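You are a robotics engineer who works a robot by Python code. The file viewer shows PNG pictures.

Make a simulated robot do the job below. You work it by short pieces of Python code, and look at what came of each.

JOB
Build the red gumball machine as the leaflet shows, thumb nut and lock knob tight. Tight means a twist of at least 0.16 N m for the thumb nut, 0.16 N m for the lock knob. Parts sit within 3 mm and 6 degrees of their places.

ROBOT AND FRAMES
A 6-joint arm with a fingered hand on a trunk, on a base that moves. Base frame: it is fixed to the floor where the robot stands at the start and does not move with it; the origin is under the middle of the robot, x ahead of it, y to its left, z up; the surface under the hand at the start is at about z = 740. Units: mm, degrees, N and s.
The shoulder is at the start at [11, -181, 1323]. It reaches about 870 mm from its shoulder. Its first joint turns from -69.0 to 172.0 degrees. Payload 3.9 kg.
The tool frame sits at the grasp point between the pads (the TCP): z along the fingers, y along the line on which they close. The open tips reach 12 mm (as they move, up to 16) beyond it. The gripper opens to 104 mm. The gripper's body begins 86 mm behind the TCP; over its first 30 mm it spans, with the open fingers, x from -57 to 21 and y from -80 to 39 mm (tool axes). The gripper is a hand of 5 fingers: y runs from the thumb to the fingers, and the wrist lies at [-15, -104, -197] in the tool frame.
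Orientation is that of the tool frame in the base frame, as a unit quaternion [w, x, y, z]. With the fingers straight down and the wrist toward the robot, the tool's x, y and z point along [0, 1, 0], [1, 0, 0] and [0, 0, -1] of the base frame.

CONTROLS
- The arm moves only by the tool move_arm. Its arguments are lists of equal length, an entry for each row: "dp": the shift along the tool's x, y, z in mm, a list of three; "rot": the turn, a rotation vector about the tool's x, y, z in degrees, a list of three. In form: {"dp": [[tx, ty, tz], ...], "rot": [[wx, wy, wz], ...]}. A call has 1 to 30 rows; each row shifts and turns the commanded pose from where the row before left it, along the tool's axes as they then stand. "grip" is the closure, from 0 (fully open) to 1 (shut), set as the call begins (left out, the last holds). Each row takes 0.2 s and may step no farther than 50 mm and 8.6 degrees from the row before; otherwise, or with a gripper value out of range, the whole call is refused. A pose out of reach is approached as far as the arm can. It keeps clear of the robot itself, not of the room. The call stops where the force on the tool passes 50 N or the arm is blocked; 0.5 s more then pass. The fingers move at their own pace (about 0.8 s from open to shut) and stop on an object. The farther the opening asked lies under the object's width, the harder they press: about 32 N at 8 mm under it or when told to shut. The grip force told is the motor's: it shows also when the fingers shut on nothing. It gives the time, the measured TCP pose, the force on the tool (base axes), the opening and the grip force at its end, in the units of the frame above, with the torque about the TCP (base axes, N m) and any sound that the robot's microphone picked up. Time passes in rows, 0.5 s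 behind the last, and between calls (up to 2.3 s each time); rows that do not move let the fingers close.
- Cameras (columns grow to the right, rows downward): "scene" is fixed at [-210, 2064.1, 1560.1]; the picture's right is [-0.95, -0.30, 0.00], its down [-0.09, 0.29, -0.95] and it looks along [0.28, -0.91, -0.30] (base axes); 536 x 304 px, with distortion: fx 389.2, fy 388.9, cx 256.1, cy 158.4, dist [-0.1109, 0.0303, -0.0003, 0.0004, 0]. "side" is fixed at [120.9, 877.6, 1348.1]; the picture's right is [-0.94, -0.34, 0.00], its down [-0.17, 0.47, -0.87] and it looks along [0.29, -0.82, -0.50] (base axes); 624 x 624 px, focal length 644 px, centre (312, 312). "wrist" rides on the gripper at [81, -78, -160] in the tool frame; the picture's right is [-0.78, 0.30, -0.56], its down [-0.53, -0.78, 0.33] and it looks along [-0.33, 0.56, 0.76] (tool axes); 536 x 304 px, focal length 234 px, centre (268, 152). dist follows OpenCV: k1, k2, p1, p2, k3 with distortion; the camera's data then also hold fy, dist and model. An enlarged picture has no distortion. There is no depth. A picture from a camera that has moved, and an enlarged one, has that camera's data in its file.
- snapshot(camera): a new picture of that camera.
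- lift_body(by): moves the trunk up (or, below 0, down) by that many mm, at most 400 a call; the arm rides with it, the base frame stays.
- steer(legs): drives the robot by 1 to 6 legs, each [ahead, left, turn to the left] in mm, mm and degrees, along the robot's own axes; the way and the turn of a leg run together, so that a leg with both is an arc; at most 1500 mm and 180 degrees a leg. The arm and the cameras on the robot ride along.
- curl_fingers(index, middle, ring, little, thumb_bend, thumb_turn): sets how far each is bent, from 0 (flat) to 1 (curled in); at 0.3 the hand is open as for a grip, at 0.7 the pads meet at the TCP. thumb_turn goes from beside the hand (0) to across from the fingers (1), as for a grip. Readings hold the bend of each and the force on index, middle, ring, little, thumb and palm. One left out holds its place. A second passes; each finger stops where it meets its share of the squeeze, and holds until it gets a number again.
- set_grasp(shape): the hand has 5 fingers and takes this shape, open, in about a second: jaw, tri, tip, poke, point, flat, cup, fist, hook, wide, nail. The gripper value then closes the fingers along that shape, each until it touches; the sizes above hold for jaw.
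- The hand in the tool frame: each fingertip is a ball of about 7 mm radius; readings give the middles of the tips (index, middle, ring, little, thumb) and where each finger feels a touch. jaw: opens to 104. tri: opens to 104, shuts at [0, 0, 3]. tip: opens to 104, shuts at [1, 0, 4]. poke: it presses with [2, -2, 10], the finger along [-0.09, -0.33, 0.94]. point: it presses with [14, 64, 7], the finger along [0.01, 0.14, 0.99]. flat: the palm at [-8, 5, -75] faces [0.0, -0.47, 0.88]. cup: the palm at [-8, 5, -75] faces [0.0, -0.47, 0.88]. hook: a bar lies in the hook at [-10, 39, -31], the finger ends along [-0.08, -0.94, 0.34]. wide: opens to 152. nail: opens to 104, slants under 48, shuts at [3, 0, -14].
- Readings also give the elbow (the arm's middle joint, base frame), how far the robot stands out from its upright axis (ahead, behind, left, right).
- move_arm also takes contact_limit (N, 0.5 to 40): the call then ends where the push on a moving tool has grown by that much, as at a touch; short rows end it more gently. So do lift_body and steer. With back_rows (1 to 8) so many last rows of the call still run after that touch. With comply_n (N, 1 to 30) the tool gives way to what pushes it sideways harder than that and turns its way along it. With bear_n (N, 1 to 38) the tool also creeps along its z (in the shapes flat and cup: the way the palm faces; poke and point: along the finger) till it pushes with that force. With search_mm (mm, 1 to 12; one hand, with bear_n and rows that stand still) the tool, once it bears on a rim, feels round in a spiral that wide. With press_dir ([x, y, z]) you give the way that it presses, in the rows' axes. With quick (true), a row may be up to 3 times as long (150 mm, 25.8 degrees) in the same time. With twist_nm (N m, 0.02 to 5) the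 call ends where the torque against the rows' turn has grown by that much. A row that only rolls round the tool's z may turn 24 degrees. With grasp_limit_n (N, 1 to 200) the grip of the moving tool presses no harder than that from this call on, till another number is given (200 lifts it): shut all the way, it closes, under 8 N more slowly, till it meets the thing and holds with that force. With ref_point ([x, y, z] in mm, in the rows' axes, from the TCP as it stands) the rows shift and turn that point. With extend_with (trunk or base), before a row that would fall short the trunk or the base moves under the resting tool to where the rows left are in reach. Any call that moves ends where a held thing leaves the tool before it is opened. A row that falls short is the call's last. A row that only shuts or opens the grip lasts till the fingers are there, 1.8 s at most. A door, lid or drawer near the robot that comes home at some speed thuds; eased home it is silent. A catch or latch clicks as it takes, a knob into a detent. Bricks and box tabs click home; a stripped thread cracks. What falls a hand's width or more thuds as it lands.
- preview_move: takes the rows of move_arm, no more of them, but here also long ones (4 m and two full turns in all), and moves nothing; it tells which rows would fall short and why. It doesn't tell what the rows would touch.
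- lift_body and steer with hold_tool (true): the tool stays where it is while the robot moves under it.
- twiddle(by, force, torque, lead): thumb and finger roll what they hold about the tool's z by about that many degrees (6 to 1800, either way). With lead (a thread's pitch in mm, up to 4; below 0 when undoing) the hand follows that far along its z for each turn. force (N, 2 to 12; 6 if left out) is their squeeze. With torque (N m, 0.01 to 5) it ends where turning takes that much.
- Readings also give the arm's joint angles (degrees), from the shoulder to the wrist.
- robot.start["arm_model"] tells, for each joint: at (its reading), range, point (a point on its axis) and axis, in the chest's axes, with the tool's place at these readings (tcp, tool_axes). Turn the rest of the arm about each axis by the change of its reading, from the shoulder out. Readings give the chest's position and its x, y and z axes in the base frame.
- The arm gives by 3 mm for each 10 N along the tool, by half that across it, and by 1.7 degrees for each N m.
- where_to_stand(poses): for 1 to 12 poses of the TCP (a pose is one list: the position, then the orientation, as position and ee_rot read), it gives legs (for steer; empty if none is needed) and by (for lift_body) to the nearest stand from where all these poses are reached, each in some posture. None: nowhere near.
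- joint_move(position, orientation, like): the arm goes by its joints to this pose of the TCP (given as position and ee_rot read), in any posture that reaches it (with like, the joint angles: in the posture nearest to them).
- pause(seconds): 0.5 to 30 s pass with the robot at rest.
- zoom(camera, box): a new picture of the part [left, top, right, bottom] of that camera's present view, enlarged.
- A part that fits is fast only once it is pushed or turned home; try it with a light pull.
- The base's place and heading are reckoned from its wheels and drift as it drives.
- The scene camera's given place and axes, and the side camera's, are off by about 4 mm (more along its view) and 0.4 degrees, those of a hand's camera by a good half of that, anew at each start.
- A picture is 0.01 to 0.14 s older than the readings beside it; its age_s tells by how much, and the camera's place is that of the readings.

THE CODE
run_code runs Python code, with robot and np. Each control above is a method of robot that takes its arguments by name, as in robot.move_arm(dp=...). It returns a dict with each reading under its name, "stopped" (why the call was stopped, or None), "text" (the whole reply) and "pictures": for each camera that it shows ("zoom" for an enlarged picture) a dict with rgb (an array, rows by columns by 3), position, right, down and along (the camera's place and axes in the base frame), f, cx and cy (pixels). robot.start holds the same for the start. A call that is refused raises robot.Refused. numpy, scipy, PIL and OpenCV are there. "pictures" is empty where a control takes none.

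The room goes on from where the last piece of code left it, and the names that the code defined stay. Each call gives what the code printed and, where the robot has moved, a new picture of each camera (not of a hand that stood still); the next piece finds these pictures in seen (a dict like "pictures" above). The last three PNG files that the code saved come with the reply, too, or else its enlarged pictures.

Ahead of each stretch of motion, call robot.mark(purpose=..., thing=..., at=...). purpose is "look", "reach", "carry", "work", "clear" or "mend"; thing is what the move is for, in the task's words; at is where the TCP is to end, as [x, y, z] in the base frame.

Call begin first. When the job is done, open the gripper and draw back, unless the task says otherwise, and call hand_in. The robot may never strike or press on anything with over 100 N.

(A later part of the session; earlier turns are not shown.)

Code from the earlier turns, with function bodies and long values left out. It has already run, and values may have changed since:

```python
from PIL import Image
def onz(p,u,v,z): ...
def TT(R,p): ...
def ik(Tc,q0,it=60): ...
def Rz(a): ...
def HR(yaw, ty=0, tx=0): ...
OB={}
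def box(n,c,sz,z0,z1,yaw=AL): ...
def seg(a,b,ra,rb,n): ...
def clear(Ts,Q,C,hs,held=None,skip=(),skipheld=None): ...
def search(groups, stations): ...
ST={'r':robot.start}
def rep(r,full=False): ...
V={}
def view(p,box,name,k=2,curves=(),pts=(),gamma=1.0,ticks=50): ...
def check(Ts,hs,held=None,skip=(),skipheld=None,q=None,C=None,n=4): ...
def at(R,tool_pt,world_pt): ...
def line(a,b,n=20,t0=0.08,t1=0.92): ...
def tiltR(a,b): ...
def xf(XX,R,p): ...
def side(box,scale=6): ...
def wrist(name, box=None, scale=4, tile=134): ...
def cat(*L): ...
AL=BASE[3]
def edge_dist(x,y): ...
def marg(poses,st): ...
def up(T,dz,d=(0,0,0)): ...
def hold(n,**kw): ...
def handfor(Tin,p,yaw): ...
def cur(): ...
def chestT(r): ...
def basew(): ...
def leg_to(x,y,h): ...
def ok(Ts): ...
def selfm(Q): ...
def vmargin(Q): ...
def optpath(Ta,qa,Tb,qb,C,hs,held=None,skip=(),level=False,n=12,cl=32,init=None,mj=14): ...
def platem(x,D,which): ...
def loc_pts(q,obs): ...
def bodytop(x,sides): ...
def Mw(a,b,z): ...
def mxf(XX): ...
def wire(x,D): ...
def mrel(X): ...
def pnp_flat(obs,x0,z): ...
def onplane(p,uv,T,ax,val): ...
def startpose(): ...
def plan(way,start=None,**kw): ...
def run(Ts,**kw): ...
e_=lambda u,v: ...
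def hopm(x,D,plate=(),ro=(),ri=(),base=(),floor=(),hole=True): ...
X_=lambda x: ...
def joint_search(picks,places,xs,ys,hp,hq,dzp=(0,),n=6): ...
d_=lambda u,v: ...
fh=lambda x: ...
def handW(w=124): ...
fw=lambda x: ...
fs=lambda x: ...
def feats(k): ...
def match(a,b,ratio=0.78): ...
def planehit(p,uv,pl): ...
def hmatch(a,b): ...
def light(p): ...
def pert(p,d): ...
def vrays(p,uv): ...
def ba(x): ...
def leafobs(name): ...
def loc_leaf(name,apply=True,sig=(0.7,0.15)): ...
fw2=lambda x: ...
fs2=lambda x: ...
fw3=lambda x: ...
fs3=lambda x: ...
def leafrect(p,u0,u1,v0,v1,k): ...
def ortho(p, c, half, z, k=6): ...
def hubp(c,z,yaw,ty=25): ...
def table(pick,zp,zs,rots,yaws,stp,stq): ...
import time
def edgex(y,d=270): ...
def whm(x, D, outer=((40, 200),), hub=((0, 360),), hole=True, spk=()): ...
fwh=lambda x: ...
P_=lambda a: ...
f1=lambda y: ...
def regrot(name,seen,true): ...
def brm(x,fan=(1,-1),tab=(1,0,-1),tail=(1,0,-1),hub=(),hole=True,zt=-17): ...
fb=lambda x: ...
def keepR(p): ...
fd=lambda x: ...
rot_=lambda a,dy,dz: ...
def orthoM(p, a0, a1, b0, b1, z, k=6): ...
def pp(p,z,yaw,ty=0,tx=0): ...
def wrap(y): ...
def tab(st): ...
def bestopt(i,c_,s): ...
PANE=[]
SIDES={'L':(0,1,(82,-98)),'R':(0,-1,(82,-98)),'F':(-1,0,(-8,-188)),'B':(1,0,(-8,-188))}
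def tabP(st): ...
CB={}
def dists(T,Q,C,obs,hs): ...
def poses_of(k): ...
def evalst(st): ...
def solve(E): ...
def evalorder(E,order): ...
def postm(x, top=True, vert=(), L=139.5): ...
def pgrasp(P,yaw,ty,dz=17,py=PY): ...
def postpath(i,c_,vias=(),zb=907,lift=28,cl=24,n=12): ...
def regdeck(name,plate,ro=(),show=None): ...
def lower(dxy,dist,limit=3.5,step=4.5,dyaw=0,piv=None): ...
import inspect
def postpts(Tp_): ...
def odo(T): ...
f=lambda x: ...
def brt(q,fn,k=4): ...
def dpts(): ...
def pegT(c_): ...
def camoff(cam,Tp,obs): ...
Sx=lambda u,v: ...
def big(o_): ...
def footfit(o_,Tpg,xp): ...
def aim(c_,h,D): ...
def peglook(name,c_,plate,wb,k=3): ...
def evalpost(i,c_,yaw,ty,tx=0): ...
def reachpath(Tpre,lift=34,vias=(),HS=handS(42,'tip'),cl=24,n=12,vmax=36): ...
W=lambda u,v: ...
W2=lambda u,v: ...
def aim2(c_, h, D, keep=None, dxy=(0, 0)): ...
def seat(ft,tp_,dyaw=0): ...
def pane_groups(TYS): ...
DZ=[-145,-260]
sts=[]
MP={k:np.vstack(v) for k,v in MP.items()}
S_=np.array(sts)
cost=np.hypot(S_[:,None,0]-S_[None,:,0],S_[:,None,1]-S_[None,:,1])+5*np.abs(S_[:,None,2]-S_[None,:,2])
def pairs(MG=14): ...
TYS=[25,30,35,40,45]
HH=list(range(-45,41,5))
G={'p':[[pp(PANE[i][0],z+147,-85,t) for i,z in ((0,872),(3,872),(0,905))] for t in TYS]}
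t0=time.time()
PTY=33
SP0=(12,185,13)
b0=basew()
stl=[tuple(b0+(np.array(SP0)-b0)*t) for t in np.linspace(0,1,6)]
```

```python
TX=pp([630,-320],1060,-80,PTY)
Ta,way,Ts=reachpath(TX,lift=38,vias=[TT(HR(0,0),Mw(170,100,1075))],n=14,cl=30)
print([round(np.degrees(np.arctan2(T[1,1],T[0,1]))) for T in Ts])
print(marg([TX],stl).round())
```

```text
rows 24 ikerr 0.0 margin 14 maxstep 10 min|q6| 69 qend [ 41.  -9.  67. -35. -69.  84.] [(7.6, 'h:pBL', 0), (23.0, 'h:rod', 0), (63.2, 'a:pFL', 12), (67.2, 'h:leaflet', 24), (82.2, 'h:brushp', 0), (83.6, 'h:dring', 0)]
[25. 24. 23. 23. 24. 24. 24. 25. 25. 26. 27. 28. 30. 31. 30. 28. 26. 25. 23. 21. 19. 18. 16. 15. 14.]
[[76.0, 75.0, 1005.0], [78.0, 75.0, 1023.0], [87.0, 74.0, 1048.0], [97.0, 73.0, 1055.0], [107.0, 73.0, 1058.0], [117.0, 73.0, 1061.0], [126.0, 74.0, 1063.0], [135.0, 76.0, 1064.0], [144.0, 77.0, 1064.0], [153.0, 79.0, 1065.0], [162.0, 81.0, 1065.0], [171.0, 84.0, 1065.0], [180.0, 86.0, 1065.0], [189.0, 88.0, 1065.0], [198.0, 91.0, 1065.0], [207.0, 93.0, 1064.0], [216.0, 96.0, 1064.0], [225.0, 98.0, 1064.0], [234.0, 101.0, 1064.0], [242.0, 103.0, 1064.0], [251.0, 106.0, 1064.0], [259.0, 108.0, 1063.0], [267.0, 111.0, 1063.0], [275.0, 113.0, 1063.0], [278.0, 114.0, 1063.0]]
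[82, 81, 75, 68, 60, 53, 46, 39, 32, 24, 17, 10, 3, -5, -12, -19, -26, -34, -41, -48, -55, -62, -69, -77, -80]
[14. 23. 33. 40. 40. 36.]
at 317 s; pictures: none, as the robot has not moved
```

```python
robot.mark(purpose='clear',thing='corner post',at=odo(Ta))
r=hold(1,grip=0.62);print(r['finger forces'],r['fingertips'])
if max(r['finger forces'])<1.5 and r['width']>22:
    Ta=up(cur(),38);Ts=plan([Ta]+way,vmax=32,wmax=8)
    robot.mark(purpose='reach',thing='pane',at=odo(pp(PANE[3][0],872,-85,PTY)))
    if ok(Ts):
        r=run(Ts)
        r=rep(robot.set_grasp(shape='tri'));print(r['fingertips'],r['bend'])
        q=wrist('g3a');view(q,(0,0,2144,1216),'a.png',k=0.6)
        V['posts4']=side([345,100,495,235],scale=6);Image.fromarray(V['posts4']['rgb']).save('b.png')
```

```text
t318.7 stop: None pos [421.9, -333.2, 1004.9] F [-0.4, -0.3, 0.7] M [0.01, -0.02, -0.04] w 40.4 ff 0.1 q [17.3, 31.2, 0.0, 104.7, 69.1, -90.1, -84.0] base [-3.9, 28.1, -11.9]
[0.0, 0.1, 0.1, 0.0, 0.0, 0.0] [[0.2, 26.5, 3.7], [-8.2, -4.4, -46.5], [-24.4, -6.6, -56.4], [-35.8, -7.7, -62.5], [-0.3, -27.6, 3.1]]
t323.9 stop: None pos [627.6, -323.6, 1062.8] F [0.1, 0.1, -0.9] M [0.01, 0.02, 0.06] w 40.4 ff 0.0 q [41.1, -8.6, 0.0, 66.8, -34.8, -68.6, 84.2] base [-3.9, 28.1, -11.9]
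  err [ 0.2 -0.6 -0.5] [-0.01, -0.18, 0.07]
t324.8 stop: None pos [627.5, -323.8, 1062.7] F [0.5, 0.4, 0.1] M [0.02, -0.04, 0.0] w 93.7 ff 0.1 q [41.0, -8.6, 0.0, 66.9, -34.8, -68.5, 84.1] base [-3.9, 28.1, -11.9]
[[8.2, 58.1, 2.3], [-8.9, 52.5, 3.8], [-25.0, -7.2, -54.6], [-35.8, -7.7, -62.5], [0.7, -58.7, 2.2]] [0.31, 0.35, 0.95, 0.96, 0.34, 0.98]
at 330 s; pictures: scene, wrist, side, a.png, b.png
```

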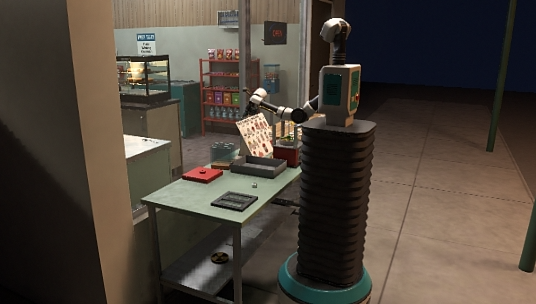

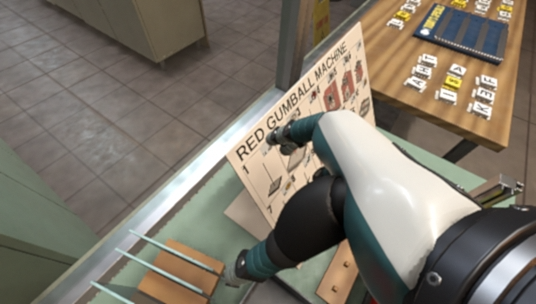

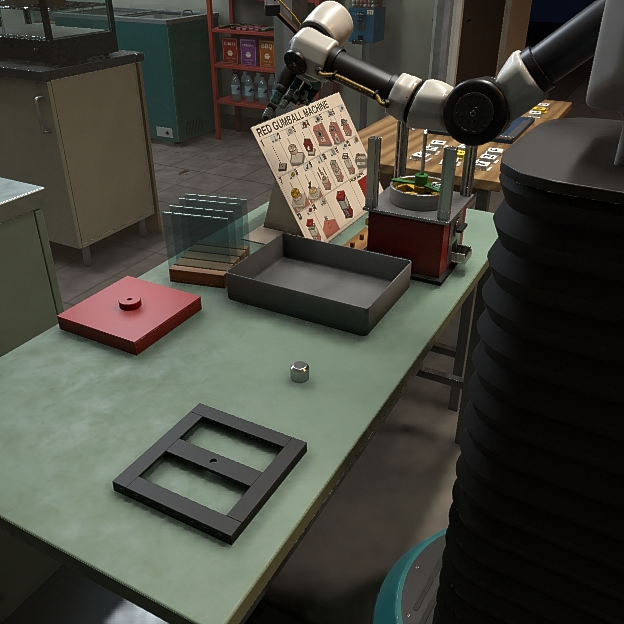

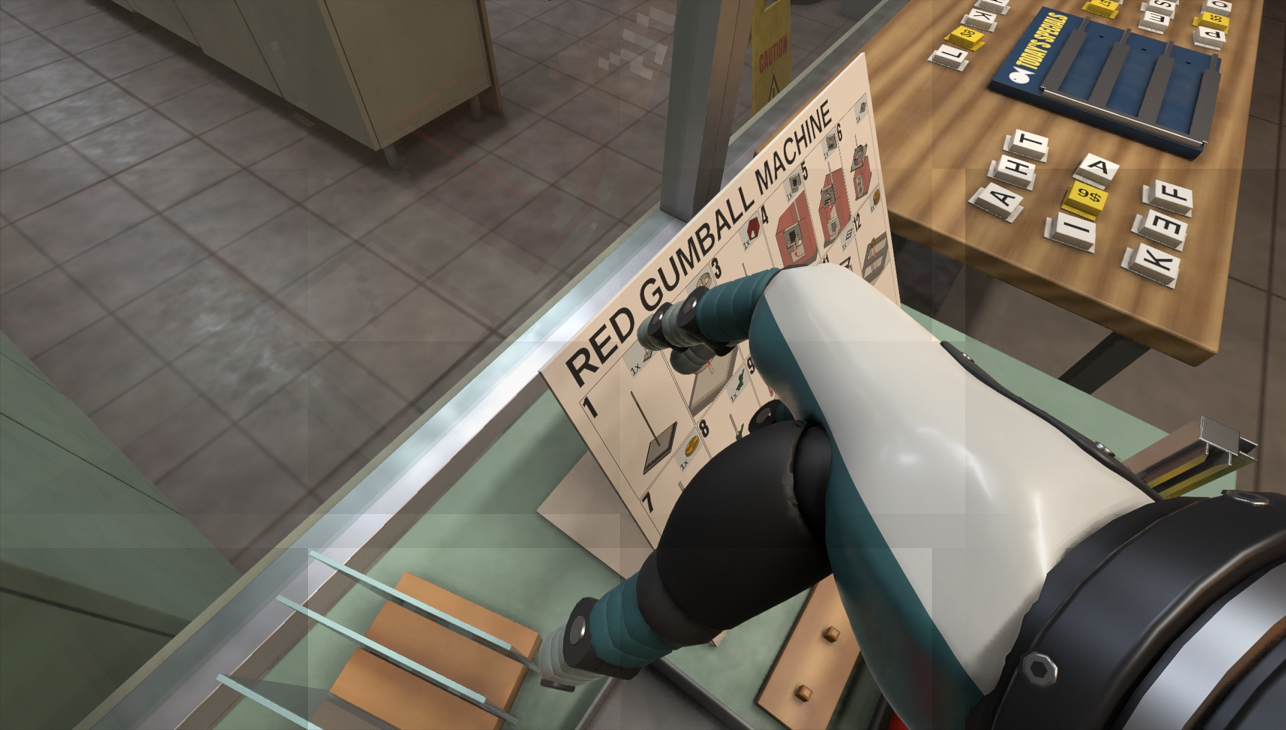

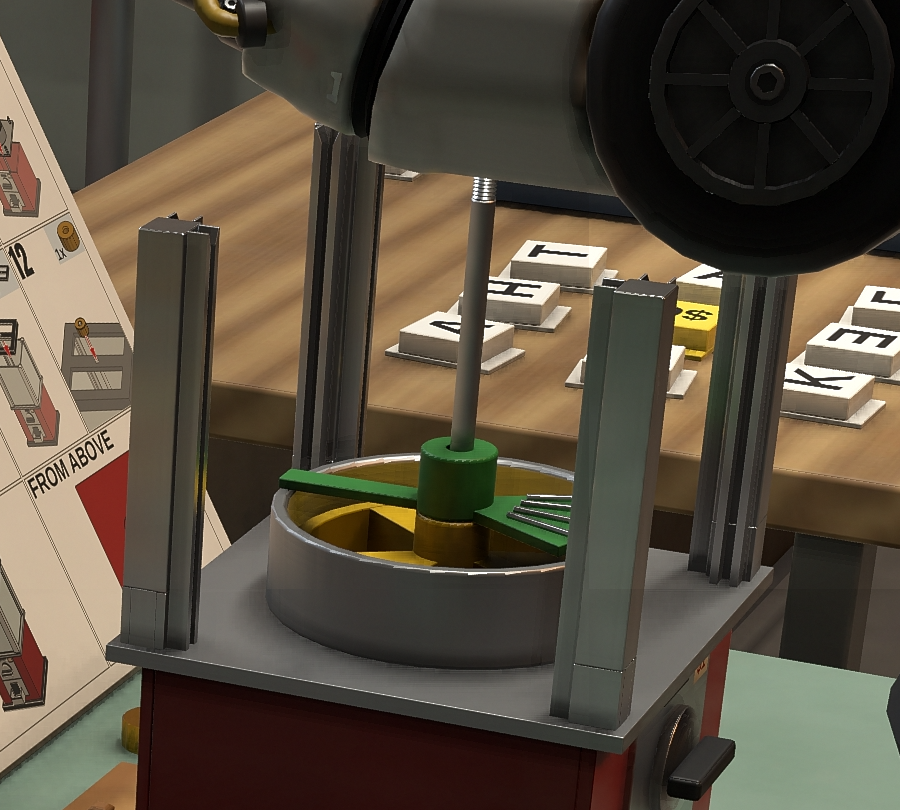

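```python
def handT(w):
    y=w/2+7;S=[]
    S+=seg([13,30,-76],[9,18+0.8*y,-35],11,9,5)+seg([9,18+0.8*y,-35],[7,y,3],9,7,5)
    S+=seg([-8,33,-76],[-9,18+0.8*y,-35],11,9,5)+seg([-9,18+0.8*y,-35],[-9,y,4],9,7,5)
    for x in (-28,-47): S+=seg([x,30,-76],[x,20,-30],11,10,4)+seg([x,20,-30],[x,-8,-35],10,8,3)+seg([x,-8,-35],[x+5,-7,-58],8,7,3)
    S+=seg([8,-22,-92],[4,-20-0.33*y,-52],15,12,4)+seg([4,-20-0.33*y,-52],[0,-y,2],11,7,6)
    for x in (-44,-27,-10,7): S+=seg([x*0.8-3,-42,-114],[x,25,-84],16,13,6)
    S+=[np.r_[-15,-60,-137,35],np.r_[-15,-80,-165,36],np.r_[-15,-104,-197,46],np.r_[81,-80,-163,22],np.r_[50,-78,-160,12]]
    return np.array(S)
def sim_hold(S,hs,held=None,n=8,T=None):
    T=cur() if T is None else T;bx,by,bh=basew();lg=leg_to(*S[:3]);B0=TT(Rz(bh),[bx,by,0]);C=chestT(ST['r']);q=np.array(ST['r']['joint angles']);out=[]
    for t in np.linspace(0,1,n):
        th=np.radians(lg[2]*t);Vm=np.eye(2) if abs(th)<1e-4 else np.array([[np.sin(th),-(1-np.cos(th))],[1-np.cos(th),np.sin(th)]])/th
        Dd=B0@TT(Rz(lg[2]*t),np.r_[Vm@np.array(lg[:2])*t,0]);Ct=Dd@np.linalg.inv(B0)@C
        q,e=ik(np.linalg.inv(Ct)@T,q,25);out.append((round(e,1),round(vmargin(q[None])[0]),clear([T],q[None],Ct,hs,held)[0][:2],round(edge_dist(*Dd[:2,3]))))
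    print(np.round(lg,1),out);return lg
x_=loc_leaf('g3a',apply=False)
lg=sim_hold(SP0,handT(94))
```

```text
leaf n 51 x [-0.68, -0.07, -0.15, 0.05, 0.26, 0.03] med 0.6
[ 20.  158.2  24.6] [(0.0, 15, (56.8, 'h:leaflet'), 269), (0.0, 21, (56.8, 'h:leaflet'), 266), (0.0, 28, (56.8, 'h:leaflet'), 263), (0.0, 36, (56.8, 'h:leaflet'), 263), (0.0, 39, (56.8, 'h:leaflet'), 263), (0.0, 39, (56.8, 'h:leaflet'), 265), (0.0, 41, (56.8, 'h:leaflet'), 268), (0.0, 45, (56.8, 'h:leaflet'), 273)]
at 332 s; pictures: none, as the robot has not moved
```

```python
SP0=(6,187,15)
lg=sim_hold(SP0,handT(94))
r=rep(robot.steer(legs=[lg],hold_tool=True))
q=wrist('g3b');x_=loc_leaf('g3b',apply=True);print(basew(),cur()[:3,3])
def panem(x,w=137.2,h=139.5,sides='T',tr=(-60,60)):
    # frame: centre of the top edge, x along it
    E_=[]
    if 'T' in sides: E_+=[line([tr[0],s*1.5,0],[tr[1],s*1.5,0],16,0,1) for s in (-1,1)]
    return xf(cat(*E_),tiltR(x[4],x[5])@Rz(x[3]),x[:3])
def panepts(T,w=137.2,h=139.5): return np.array([(T@np.r_[i*w/2,j*1.5,z,1])[:3] for i in (-1,1) for j in (-1,1) for z in (0,-h)])
view(V['g3b'],(300,850,1100,1216),'a.png',k=1.8,pts=np.vstack([panepts(TT(Rz(PANE[i][1]),PANE[i][0])) for i in range(4)]))
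```

```text
[ 16.8 160.2  26.6] [(0.0, 15, (56.8, 'h:leaflet'), 269), (0.0, 22, (56.8, 'h:leaflet'), 266), (0.0, 29, (56.8, 'h:leaflet'), 265), (0.0, 38, (56.8, 'h:leaflet'), 264), (0.0, 39, (56.8, 'h:leaflet'), 266), (0.0, 39, (56.8, 'h:leaflet'), 269), (0.0, 41, (56.8, 'h:leaflet'), 273), (0.0, 46, (56.8, 'h:leaflet'), 279)]
t338.9 stop: None pos [629.6, -326.1, 1061.1] F [-0.7, -0.4, 0.2] M [0.03, 0.03, -0.04] w 96.8 ff 0.1 q [5.7, 56.3, 0.0, 87.4, 14.6, -69.1, 110.7] base [7.9, 185.4, 14.9]
leaf n 50 x [-2.6, -1.65, 0.67, 0.1, 0.08, -0.16] med 0.6
[  1.5 182.4  15.3] [ 627.  -324.2 1060.6]
at 345 s; pictures: scene, wrist, side, a.png
```

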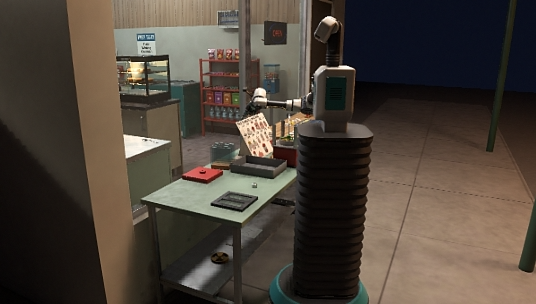

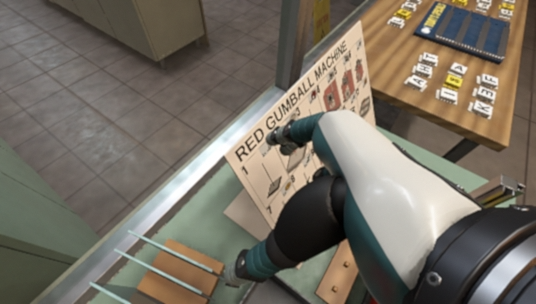

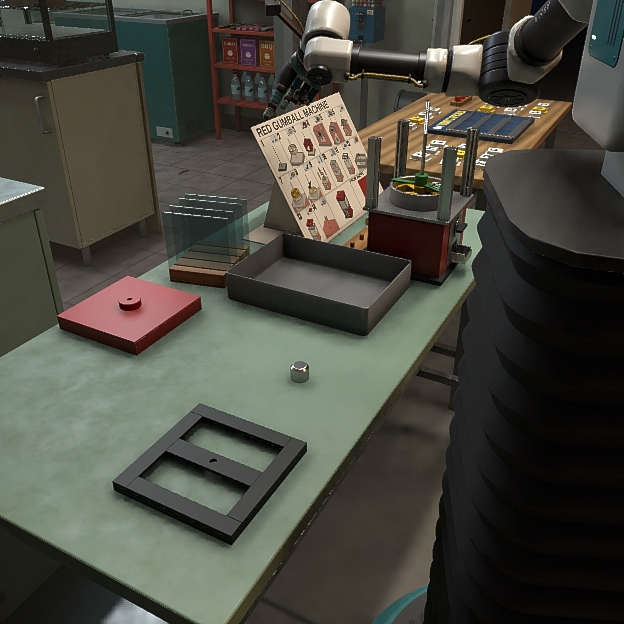

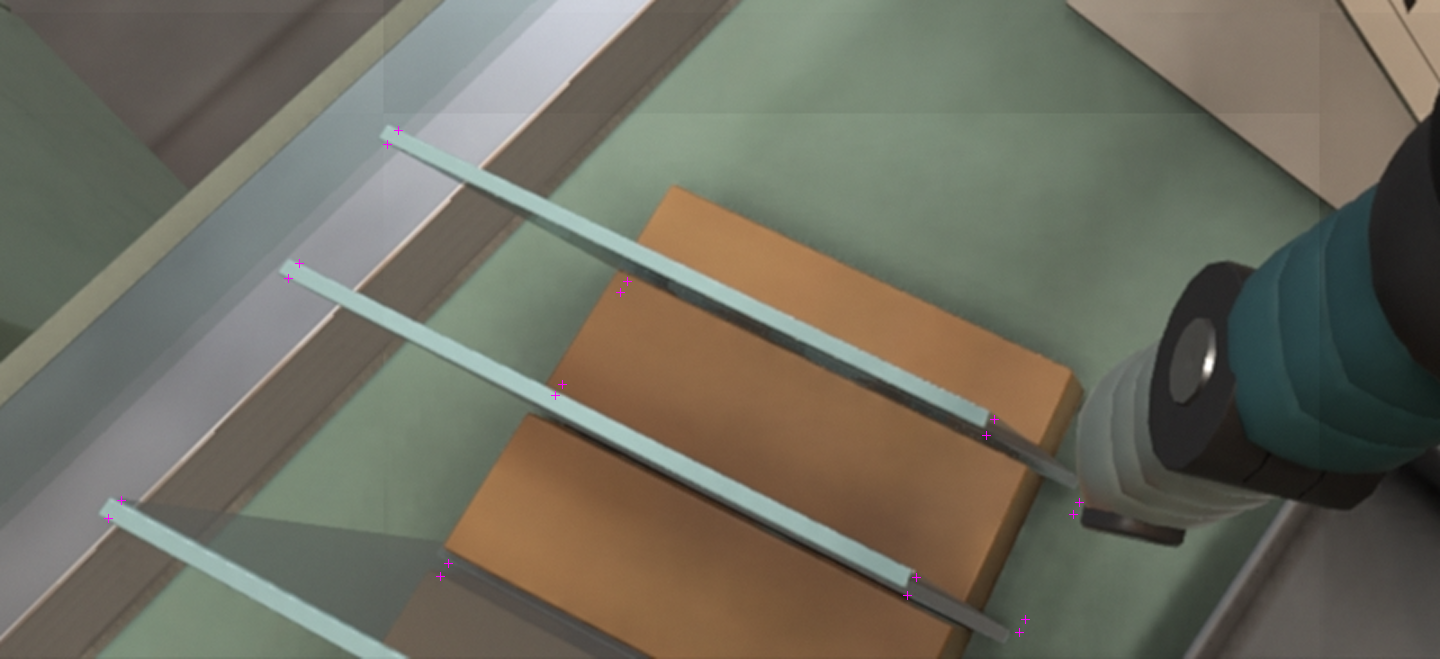

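```python
PN=Rz(5.3)@np.array([0,1.,0]);PE=Rz(5.3)@np.array([1.,0,0]);LEAN=[1,1,-1,1]
OB.pop('panes',None)
for i in range(4): box('pane%d'%i,PANE[i][0]-PN*2*LEAN[i],(138,7),745,887.5,yaw=5.3)
box('rack',(PANE[1][0]+PANE[2][0])/2,(135,150),742,768,yaw=5.3)
TPT=np.array([0,0,3.])
def pgr(P,yaw,dz=17,ty=None): return at(HR(yaw,PTY if ty is None else ty),TPT,np.array(P)-[0,0,dz])
Tg=pgr(PANE[3][0]-PN*3.5*LEAN[3],5.3-90);Tpre=up(Tg,32)
HS=handT(20)
Ts=plan([up(Tpre,150)],vmax=32);Q=check(Ts,handT(96))
C2=up(chestT(ST['r']),-150)
check([Tpre,up(Tg,15),Tg],HS,skip=('pane3',),q=Q[-1],C=C2,n=6)
check([up(Tpre,80)],HS,q=Q[-1],C=up(chestT(ST['r']),-70),n=6)
robot.mark(purpose='reach',thing='pane',at=odo(Tg))
if ok(Ts):
    r=run(Ts,grip=0.8);print(r['fingertips'])
    r=rep(robot.lift_body(by=-150));print(cur()[:3,3]-Tpre[:3,3],r['fingertips'])
    q=wrist('g3c')
    view(q,(300,400,1500,1216),'a.png',k=1.2,pts=np.vstack([panepts(TT(Rz(PANE[i][1]),PANE[i][0])) for i in range(4)]))
```

```text
rows 5 ikerr 0.0 margin 43 maxstep 10 min|q6| 66 qend [ 42.  30.  53. -14. -66.  99.] [(38.0, 'h:leaflet', 2), (91.5, 'h:window', 5), (99.1, 'a:pFL', 1), (124.8, 'a:rod', 0)]
rows 2 ikerr 0.0 margin 46 maxstep 3 min|q6| 61 qend [ 41.  29.  48. -15. -61. 101.] [(0.9, 'h:pane2', 2), (39.4, 'h:pane1', 2), (62.6, 'h:leaflet', 1), (69.7, 'h:pane0', 2), (75.3, 'a:pane0', 2), (83.7, 'h:tray', 2)]
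Traceback (most recent call last):
  File "code258", line 12, in <module>
    check([up(Tpre,80)],HS,q=Q[-1],C=up(chestT(ST['r']),-70),n=6)
    ~~~~~^^^^^^^^^^^^^^^^^^^^^^^^^^^^^^^^^^^^^^^^^^^^^^^^^^^^^^^^
  File "code28", line 43, in check
    print('rows',len(Ts)-1,'ikerr %.1f'%E.max(),'margin %.0f'%vmargin(Q).min(),'maxstep %.0f'%np.abs(np.diff(Q,axis=0)).max(),'min|q6| %.0f'%np.abs(Q[:,5]).min(),'qend',Q[-1][JI].round(),clear(W@np.array(Ts),Q,W@C,hs,held,skip,skipheld)[:n])
                                                                                              ~~~~~~~~~~~~~~~~~~~~~~~~~~~~~^^
ValueError: zero-size array to reduction operation maximum which has no identity
at 347 s; pictures: none, as the robot has not moved
```

```python
robot.mark(purpose='reach',thing='pane',at=odo(Tg))
if ok(Ts):
    r=run(Ts,grip=0.8);print(r['fingertips'])
    r=rep(robot.lift_body(by=-150));print(cur()[:3,3]-Tpre[:3,3],r['fingertips'],r['chest position'])
    q=wrist('g3c')
    view(q,(300,400,1500,1216),'a.png',k=1.2,pts=np.vstack([panepts(TT(Rz(PANE[i][1]),PANE[i][0])) for i in range(4)]))
```

```text
t349.4 stop: None pos [739.8, -263.8, 1054.7] F [0.5, 0.1, 1.2] M [-0.02, -0.01, 0.0] w 19.6 ff 0.0 q [41.6, 30.4, 0.0, 53.7, -13.5, -66.4, 98.7] base [7.9, 185.3, 14.9]
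  err [ 0.8  0.8 -0.6] [0.19, 0.13, 0.0]
[[9.0, 16.7, 3.6], [-8.3, 16.4, 4.3], [-25.0, -7.2, -54.6], [-35.8, -7.7, -62.5], [-0.3, -18.3, 3.3]]
t351.8 stop: None pos [736.8, -264.2, 908.2] F [0.2, -0.1, 0.4] M [-0.02, 0.01, -0.01] w 19.7 ff 0.0 q [40.8, 32.5, 0.0, 60.9, -10.6, -69.9, 98.8] base [7.9, 185.3, 14.9]
[-0.9  0.8  2.7] [[9.0, 16.7, 3.6], [-8.3, 16.4, 4.3], [-25.0, -7.2, -54.6], [-35.8, -7.7, -62.5], [-0.3, -18.3, 3.3]] [-1.7, 181.1, 1202.6]
at 352 s; pictures: scene, wrist, side, a.png
```

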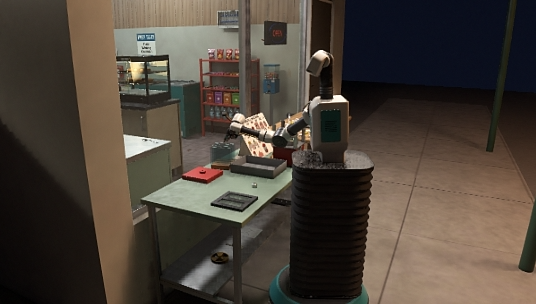

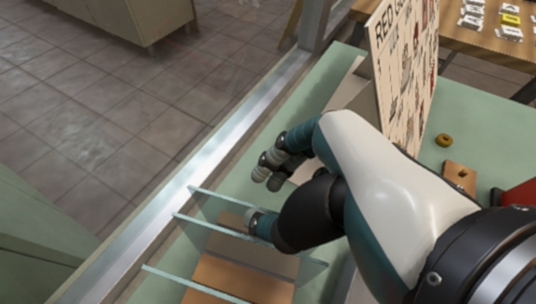

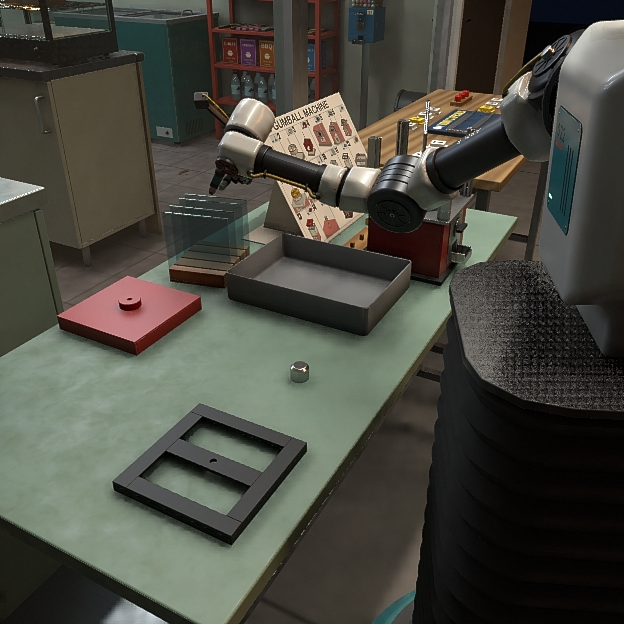

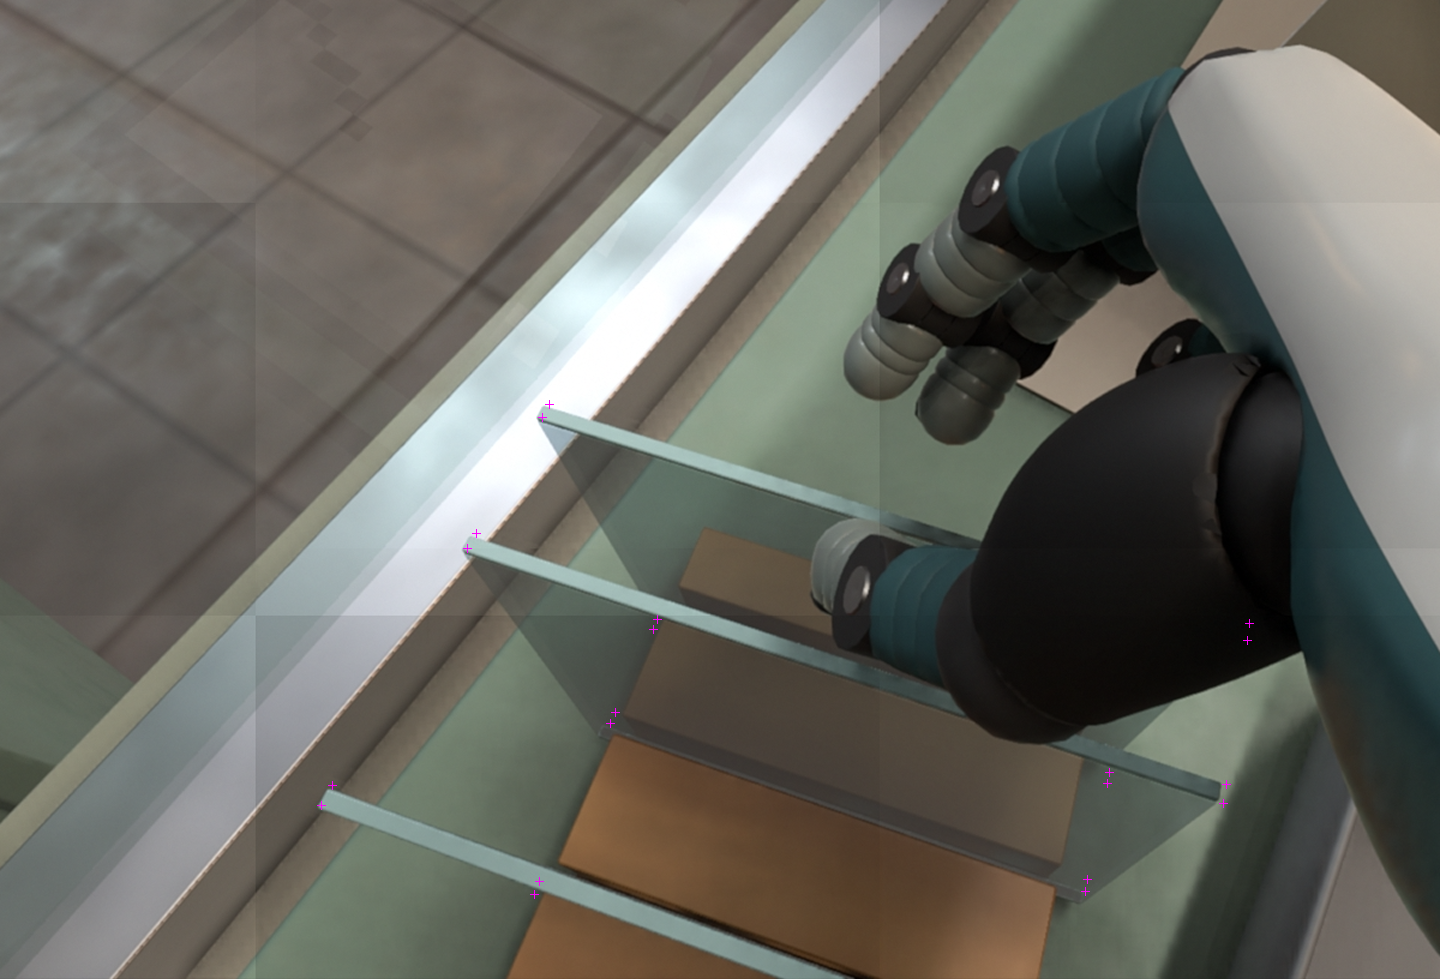

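```python
W=lambda u,v:(300+u/1.2,400+v/1.2)
for i,uv,e in ((3,(542,413),1),(2,(467,543),1),(2,(1220,792),-1),(1,(324,799),1)):
    print(i,(onz(q,W(*uv),887.4)-(PANE[i][0]+e*68.6*PE)).round(1))
Tg=pgr(PANE[3][0]-PN*3.2*LEAN[3]+[0.8,0.3,0],5.3-90,dz=18)
Ts=plan([Tg],vmax=10)
r=run(Ts,contact_limit=3)
print(r['finger forces'])
if not r['stopped']:
    r=hold(3,grip=1,grasp_limit_n=10);print(r['finger forces'],r['fingertips'],r['touch'])
q=wrist('g3d');view(q,(300,400,1500,1216),'a.png',k=1.2,pts=np.vstack([panepts(TT(Rz(PANE[i][1]),PANE[i][0])) for i in range(4)]))
```

```text
Traceback (most recent call last):
  File "code260", line 3, in <module>
    print(i,(onz(q,W(*uv),887.4)-(PANE[i][0]+e*68.6*PE)).round(1))
             ~~~^^^^^^^^^^^^^^^^
TypeError: onz() missing 1 required positional argument: 'z'
at 352 s; pictures: none, as the robot has not moved
```

```python
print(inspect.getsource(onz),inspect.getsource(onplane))
for i,uv,e in ((3,(542,413),1),(2,(467,543),1),(2,(1220,792),-1),(1,(324,799),1)):
    print(i,(onz(q,*W(*uv),887.4)-(PANE[i][0]+e*68.6*PE)).round(1))
Tg=pgr(PANE[3][0]-PN*3.2*LEAN[3]+[0.8,0.3,0],5.3-90,dz=18)
Ts=plan([Tg],vmax=10)
r=run(Ts,contact_limit=3)
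print(r['finger forces'])
if not r['stopped']:
    r=hold(3,grip=1,grasp_limit_n=10);print(r['finger forces'],r['fingertips'],r['touch'])
q=wrist('g3d');view(q,(300,400,1500,1216),'a.png',k=1.2,pts=np.vstack([panepts(TT(Rz(PANE[i][1]),PANE[i][0])) for i in range(4)]))
```

```text
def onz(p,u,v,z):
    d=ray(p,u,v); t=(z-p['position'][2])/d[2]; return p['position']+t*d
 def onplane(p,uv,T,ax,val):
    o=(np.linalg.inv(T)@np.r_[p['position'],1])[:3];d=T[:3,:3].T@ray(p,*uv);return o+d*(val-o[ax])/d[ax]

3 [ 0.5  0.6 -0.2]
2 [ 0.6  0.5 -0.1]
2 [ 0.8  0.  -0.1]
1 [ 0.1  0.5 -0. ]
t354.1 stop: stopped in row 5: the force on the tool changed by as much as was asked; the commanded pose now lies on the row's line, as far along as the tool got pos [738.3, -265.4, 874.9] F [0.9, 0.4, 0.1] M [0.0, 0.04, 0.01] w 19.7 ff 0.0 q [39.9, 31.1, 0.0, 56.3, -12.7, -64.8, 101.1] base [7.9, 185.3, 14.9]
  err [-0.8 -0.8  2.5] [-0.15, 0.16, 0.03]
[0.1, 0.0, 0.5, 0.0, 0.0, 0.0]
at 354 s; pictures: scene, wrist, side, a.png
```

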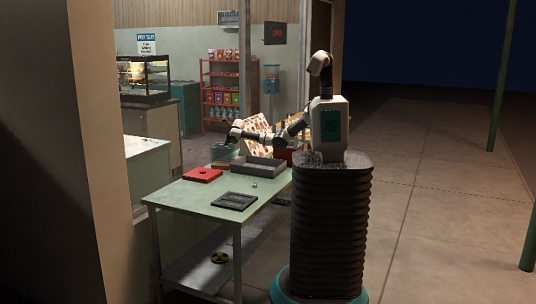

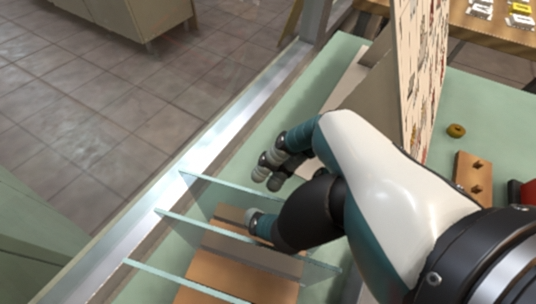

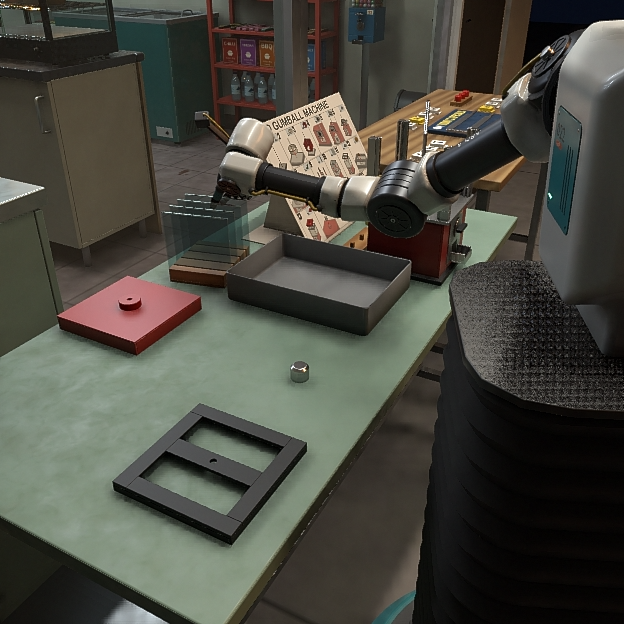

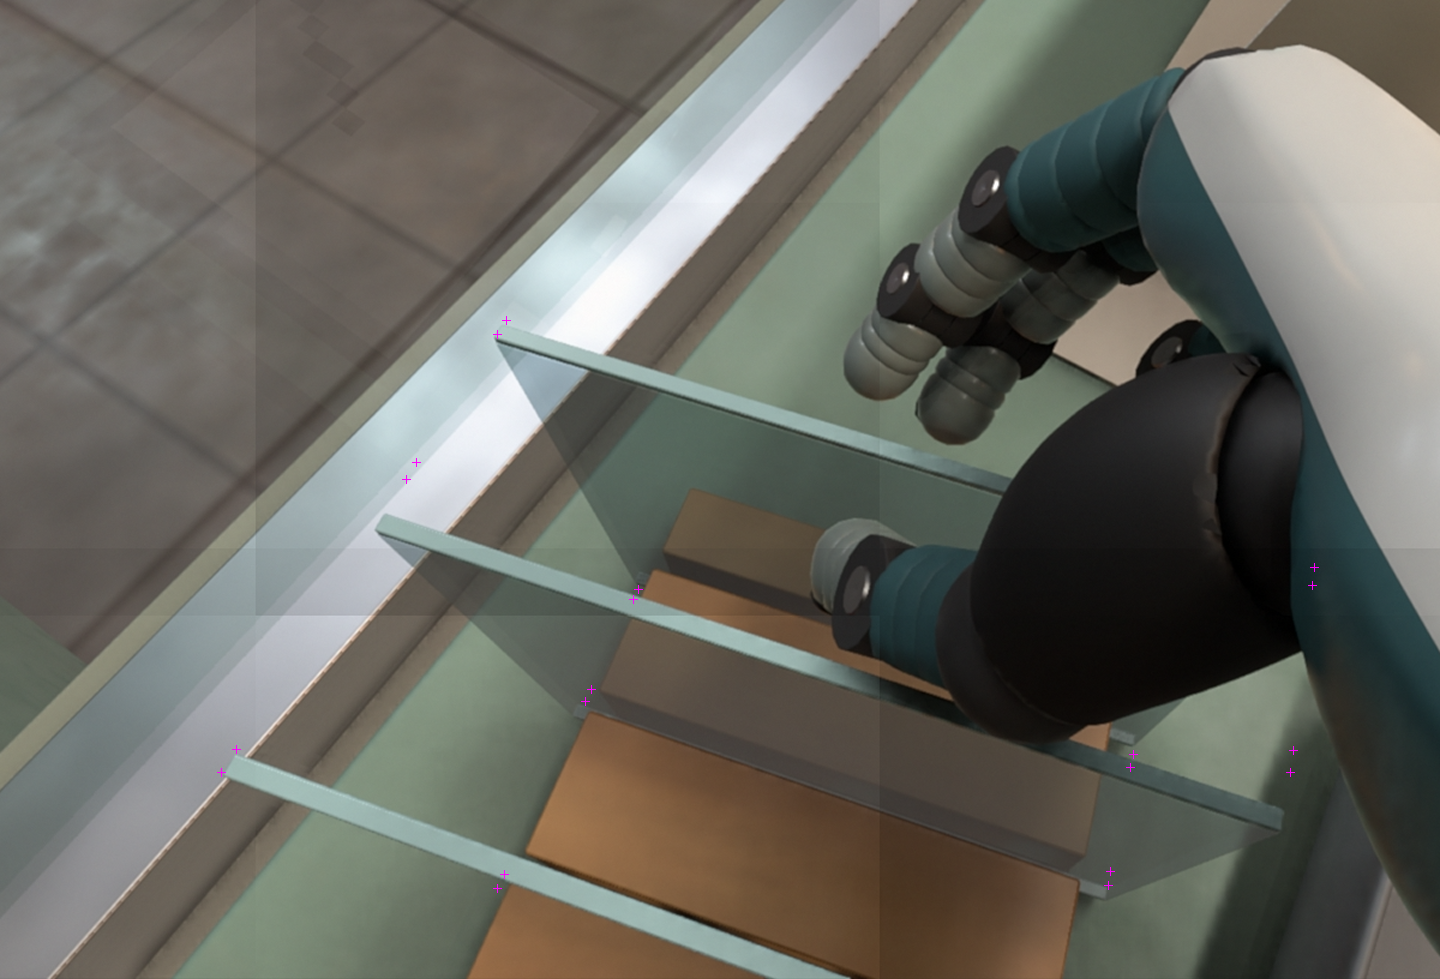

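```python
r=hold(3,grip=1,grasp_limit_n=10);print(r['finger forces'],r['fingertips'],r['touch'])
q=wrist('g3e');view(q,(300,400,1500,1216),'a.png',k=1.2,pts=np.vstack([panepts(TT(Rz(PANE[i][1]),PANE[i][0])) for i in range(4)]))
```

```text
t355.8 stop: None pos [738.4, -265.4, 874.9] F [0.8, 0.0, -0.4] M [-0.01, -0.04, -0.01] w 0.0 ff 7.0 q [39.9, 31.1, 0.0, 56.3, -12.7, -64.7, 101.2] base [7.9, 185.3, 14.9]
[4.7, 2.4, 0.0, 0.1, 7.0, 0.0] [[8.9, 4.9, 3.9], [-9.1, 5.8, 2.9], [-24.7, -7.1, -60.2], [-35.7, -8.3, -67.4], [-0.6, -8.2, 2.3]] [[8.9, 0.1, 3.9], [-8.9, 0.5, 3.2], None, None, [-0.3, -1.9, 2.8]]
at 356 s; pictures: scene, wrist, side, a.png
```

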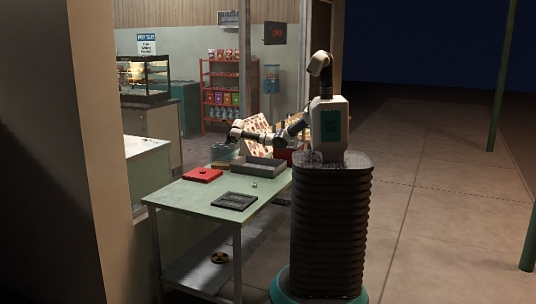

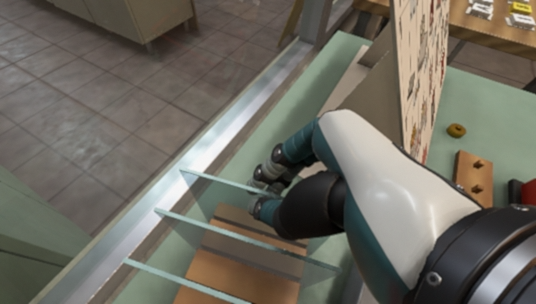

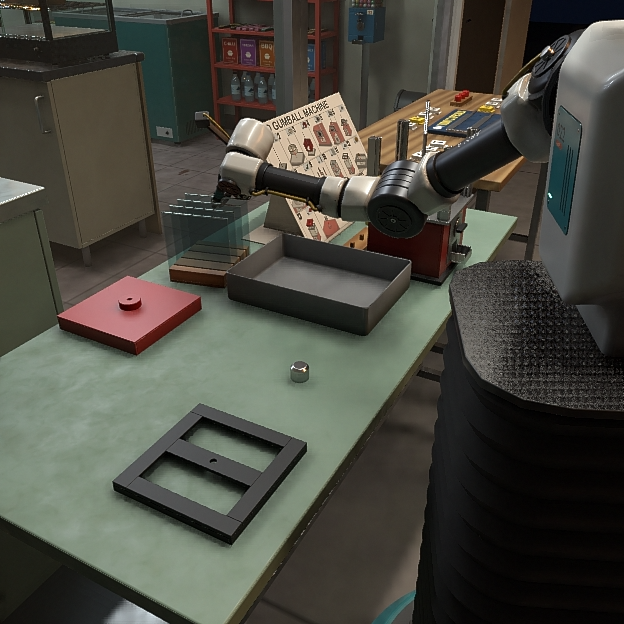

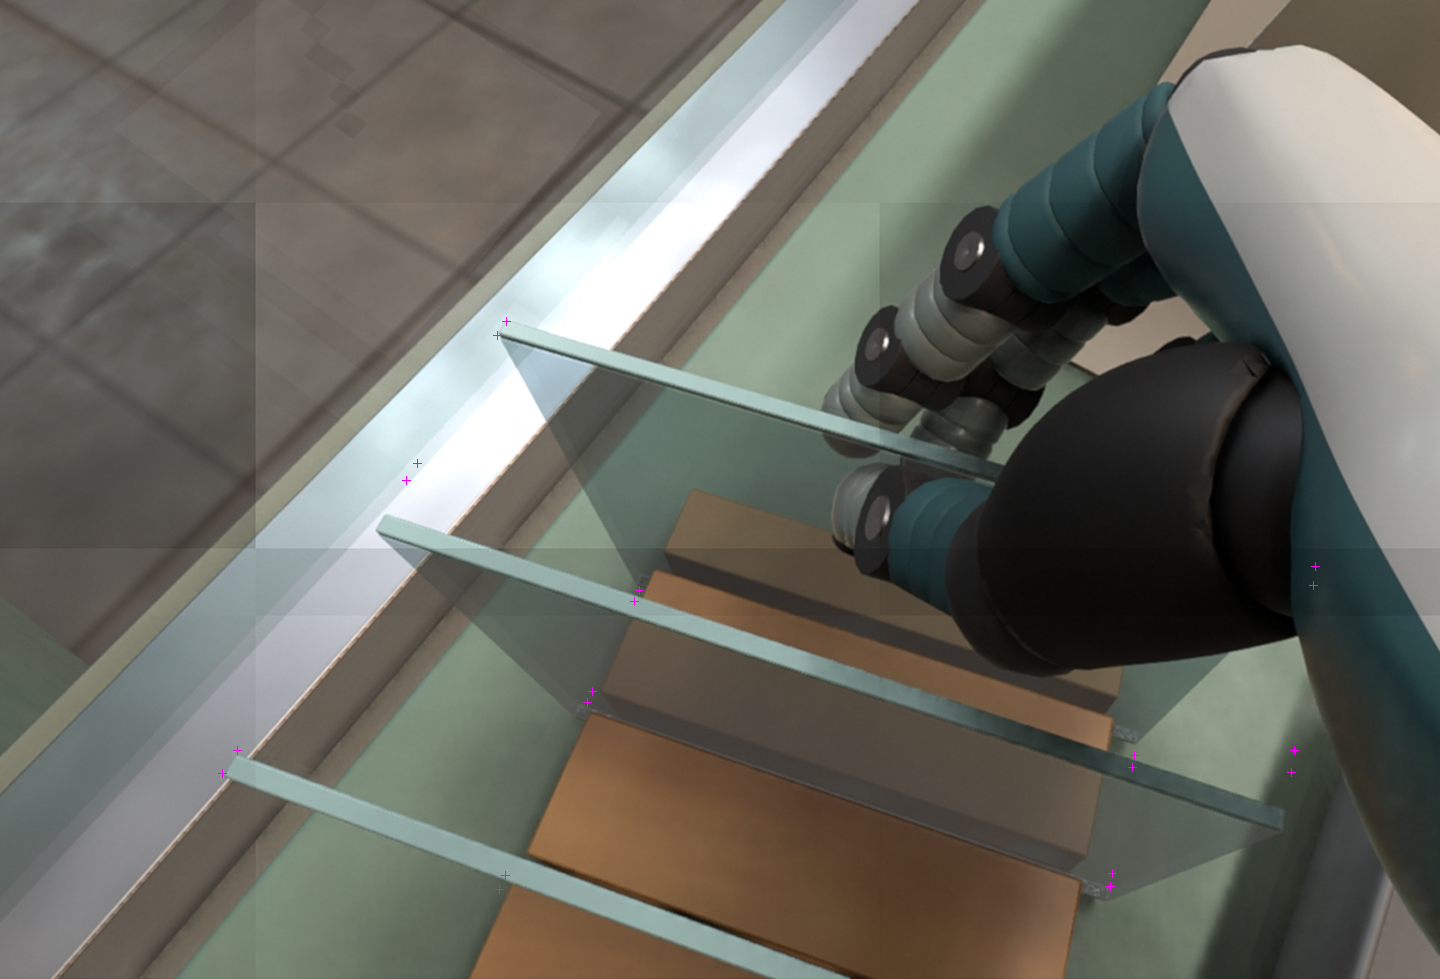

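```python
OB.pop('pane3');LEAN[2]=1;PANE[2]=(PANE[2][0]+PN*8,PANE[2][1]);box('pane2',PANE[2][0]-PN*2,(138,7),745,887.5,yaw=5.3)
Tin=np.linalg.inv(cur())@TT(Rz(5.3),PANE[3][0]+[0.6,0,0])
robot.mark(purpose='carry',thing='pane',at=odo(handfor(Tin,Mw(0,-78,1022),AL)))
r=rep(robot.lift_body(by=150));print(r['finger forces'],r['trunk travel left (down, up)'],r.get('mean force'))
q=wrist('g3f');view(q,(300,400,1500,1216),'a.png',k=1.2,pts=panepts(cur()@Tin))
V['g3fs']=side([150,70,270,220],scale=6);view(V['g3fs'],(0,0,720,900),'b.png',k=1.3,pts=panepts(cur()@Tin))
```

```text
t358.2 stop: None pos [739.4, -264.2, 1023.3] F [-0.6, 0.0, -0.2] M [0.01, 0.0, 0.0] w 0.0 ff 9.8 q [40.8, 29.3, 0.0, 48.9, -15.5, -60.9, 101.6] base [7.9, 185.3, 14.9]
[5.4, 3.7, 0.0, 0.1, 9.2, 0.1] [-455.0, 3.0] None
at 358 s; pictures: scene, wrist, side, a.png, b.png
```

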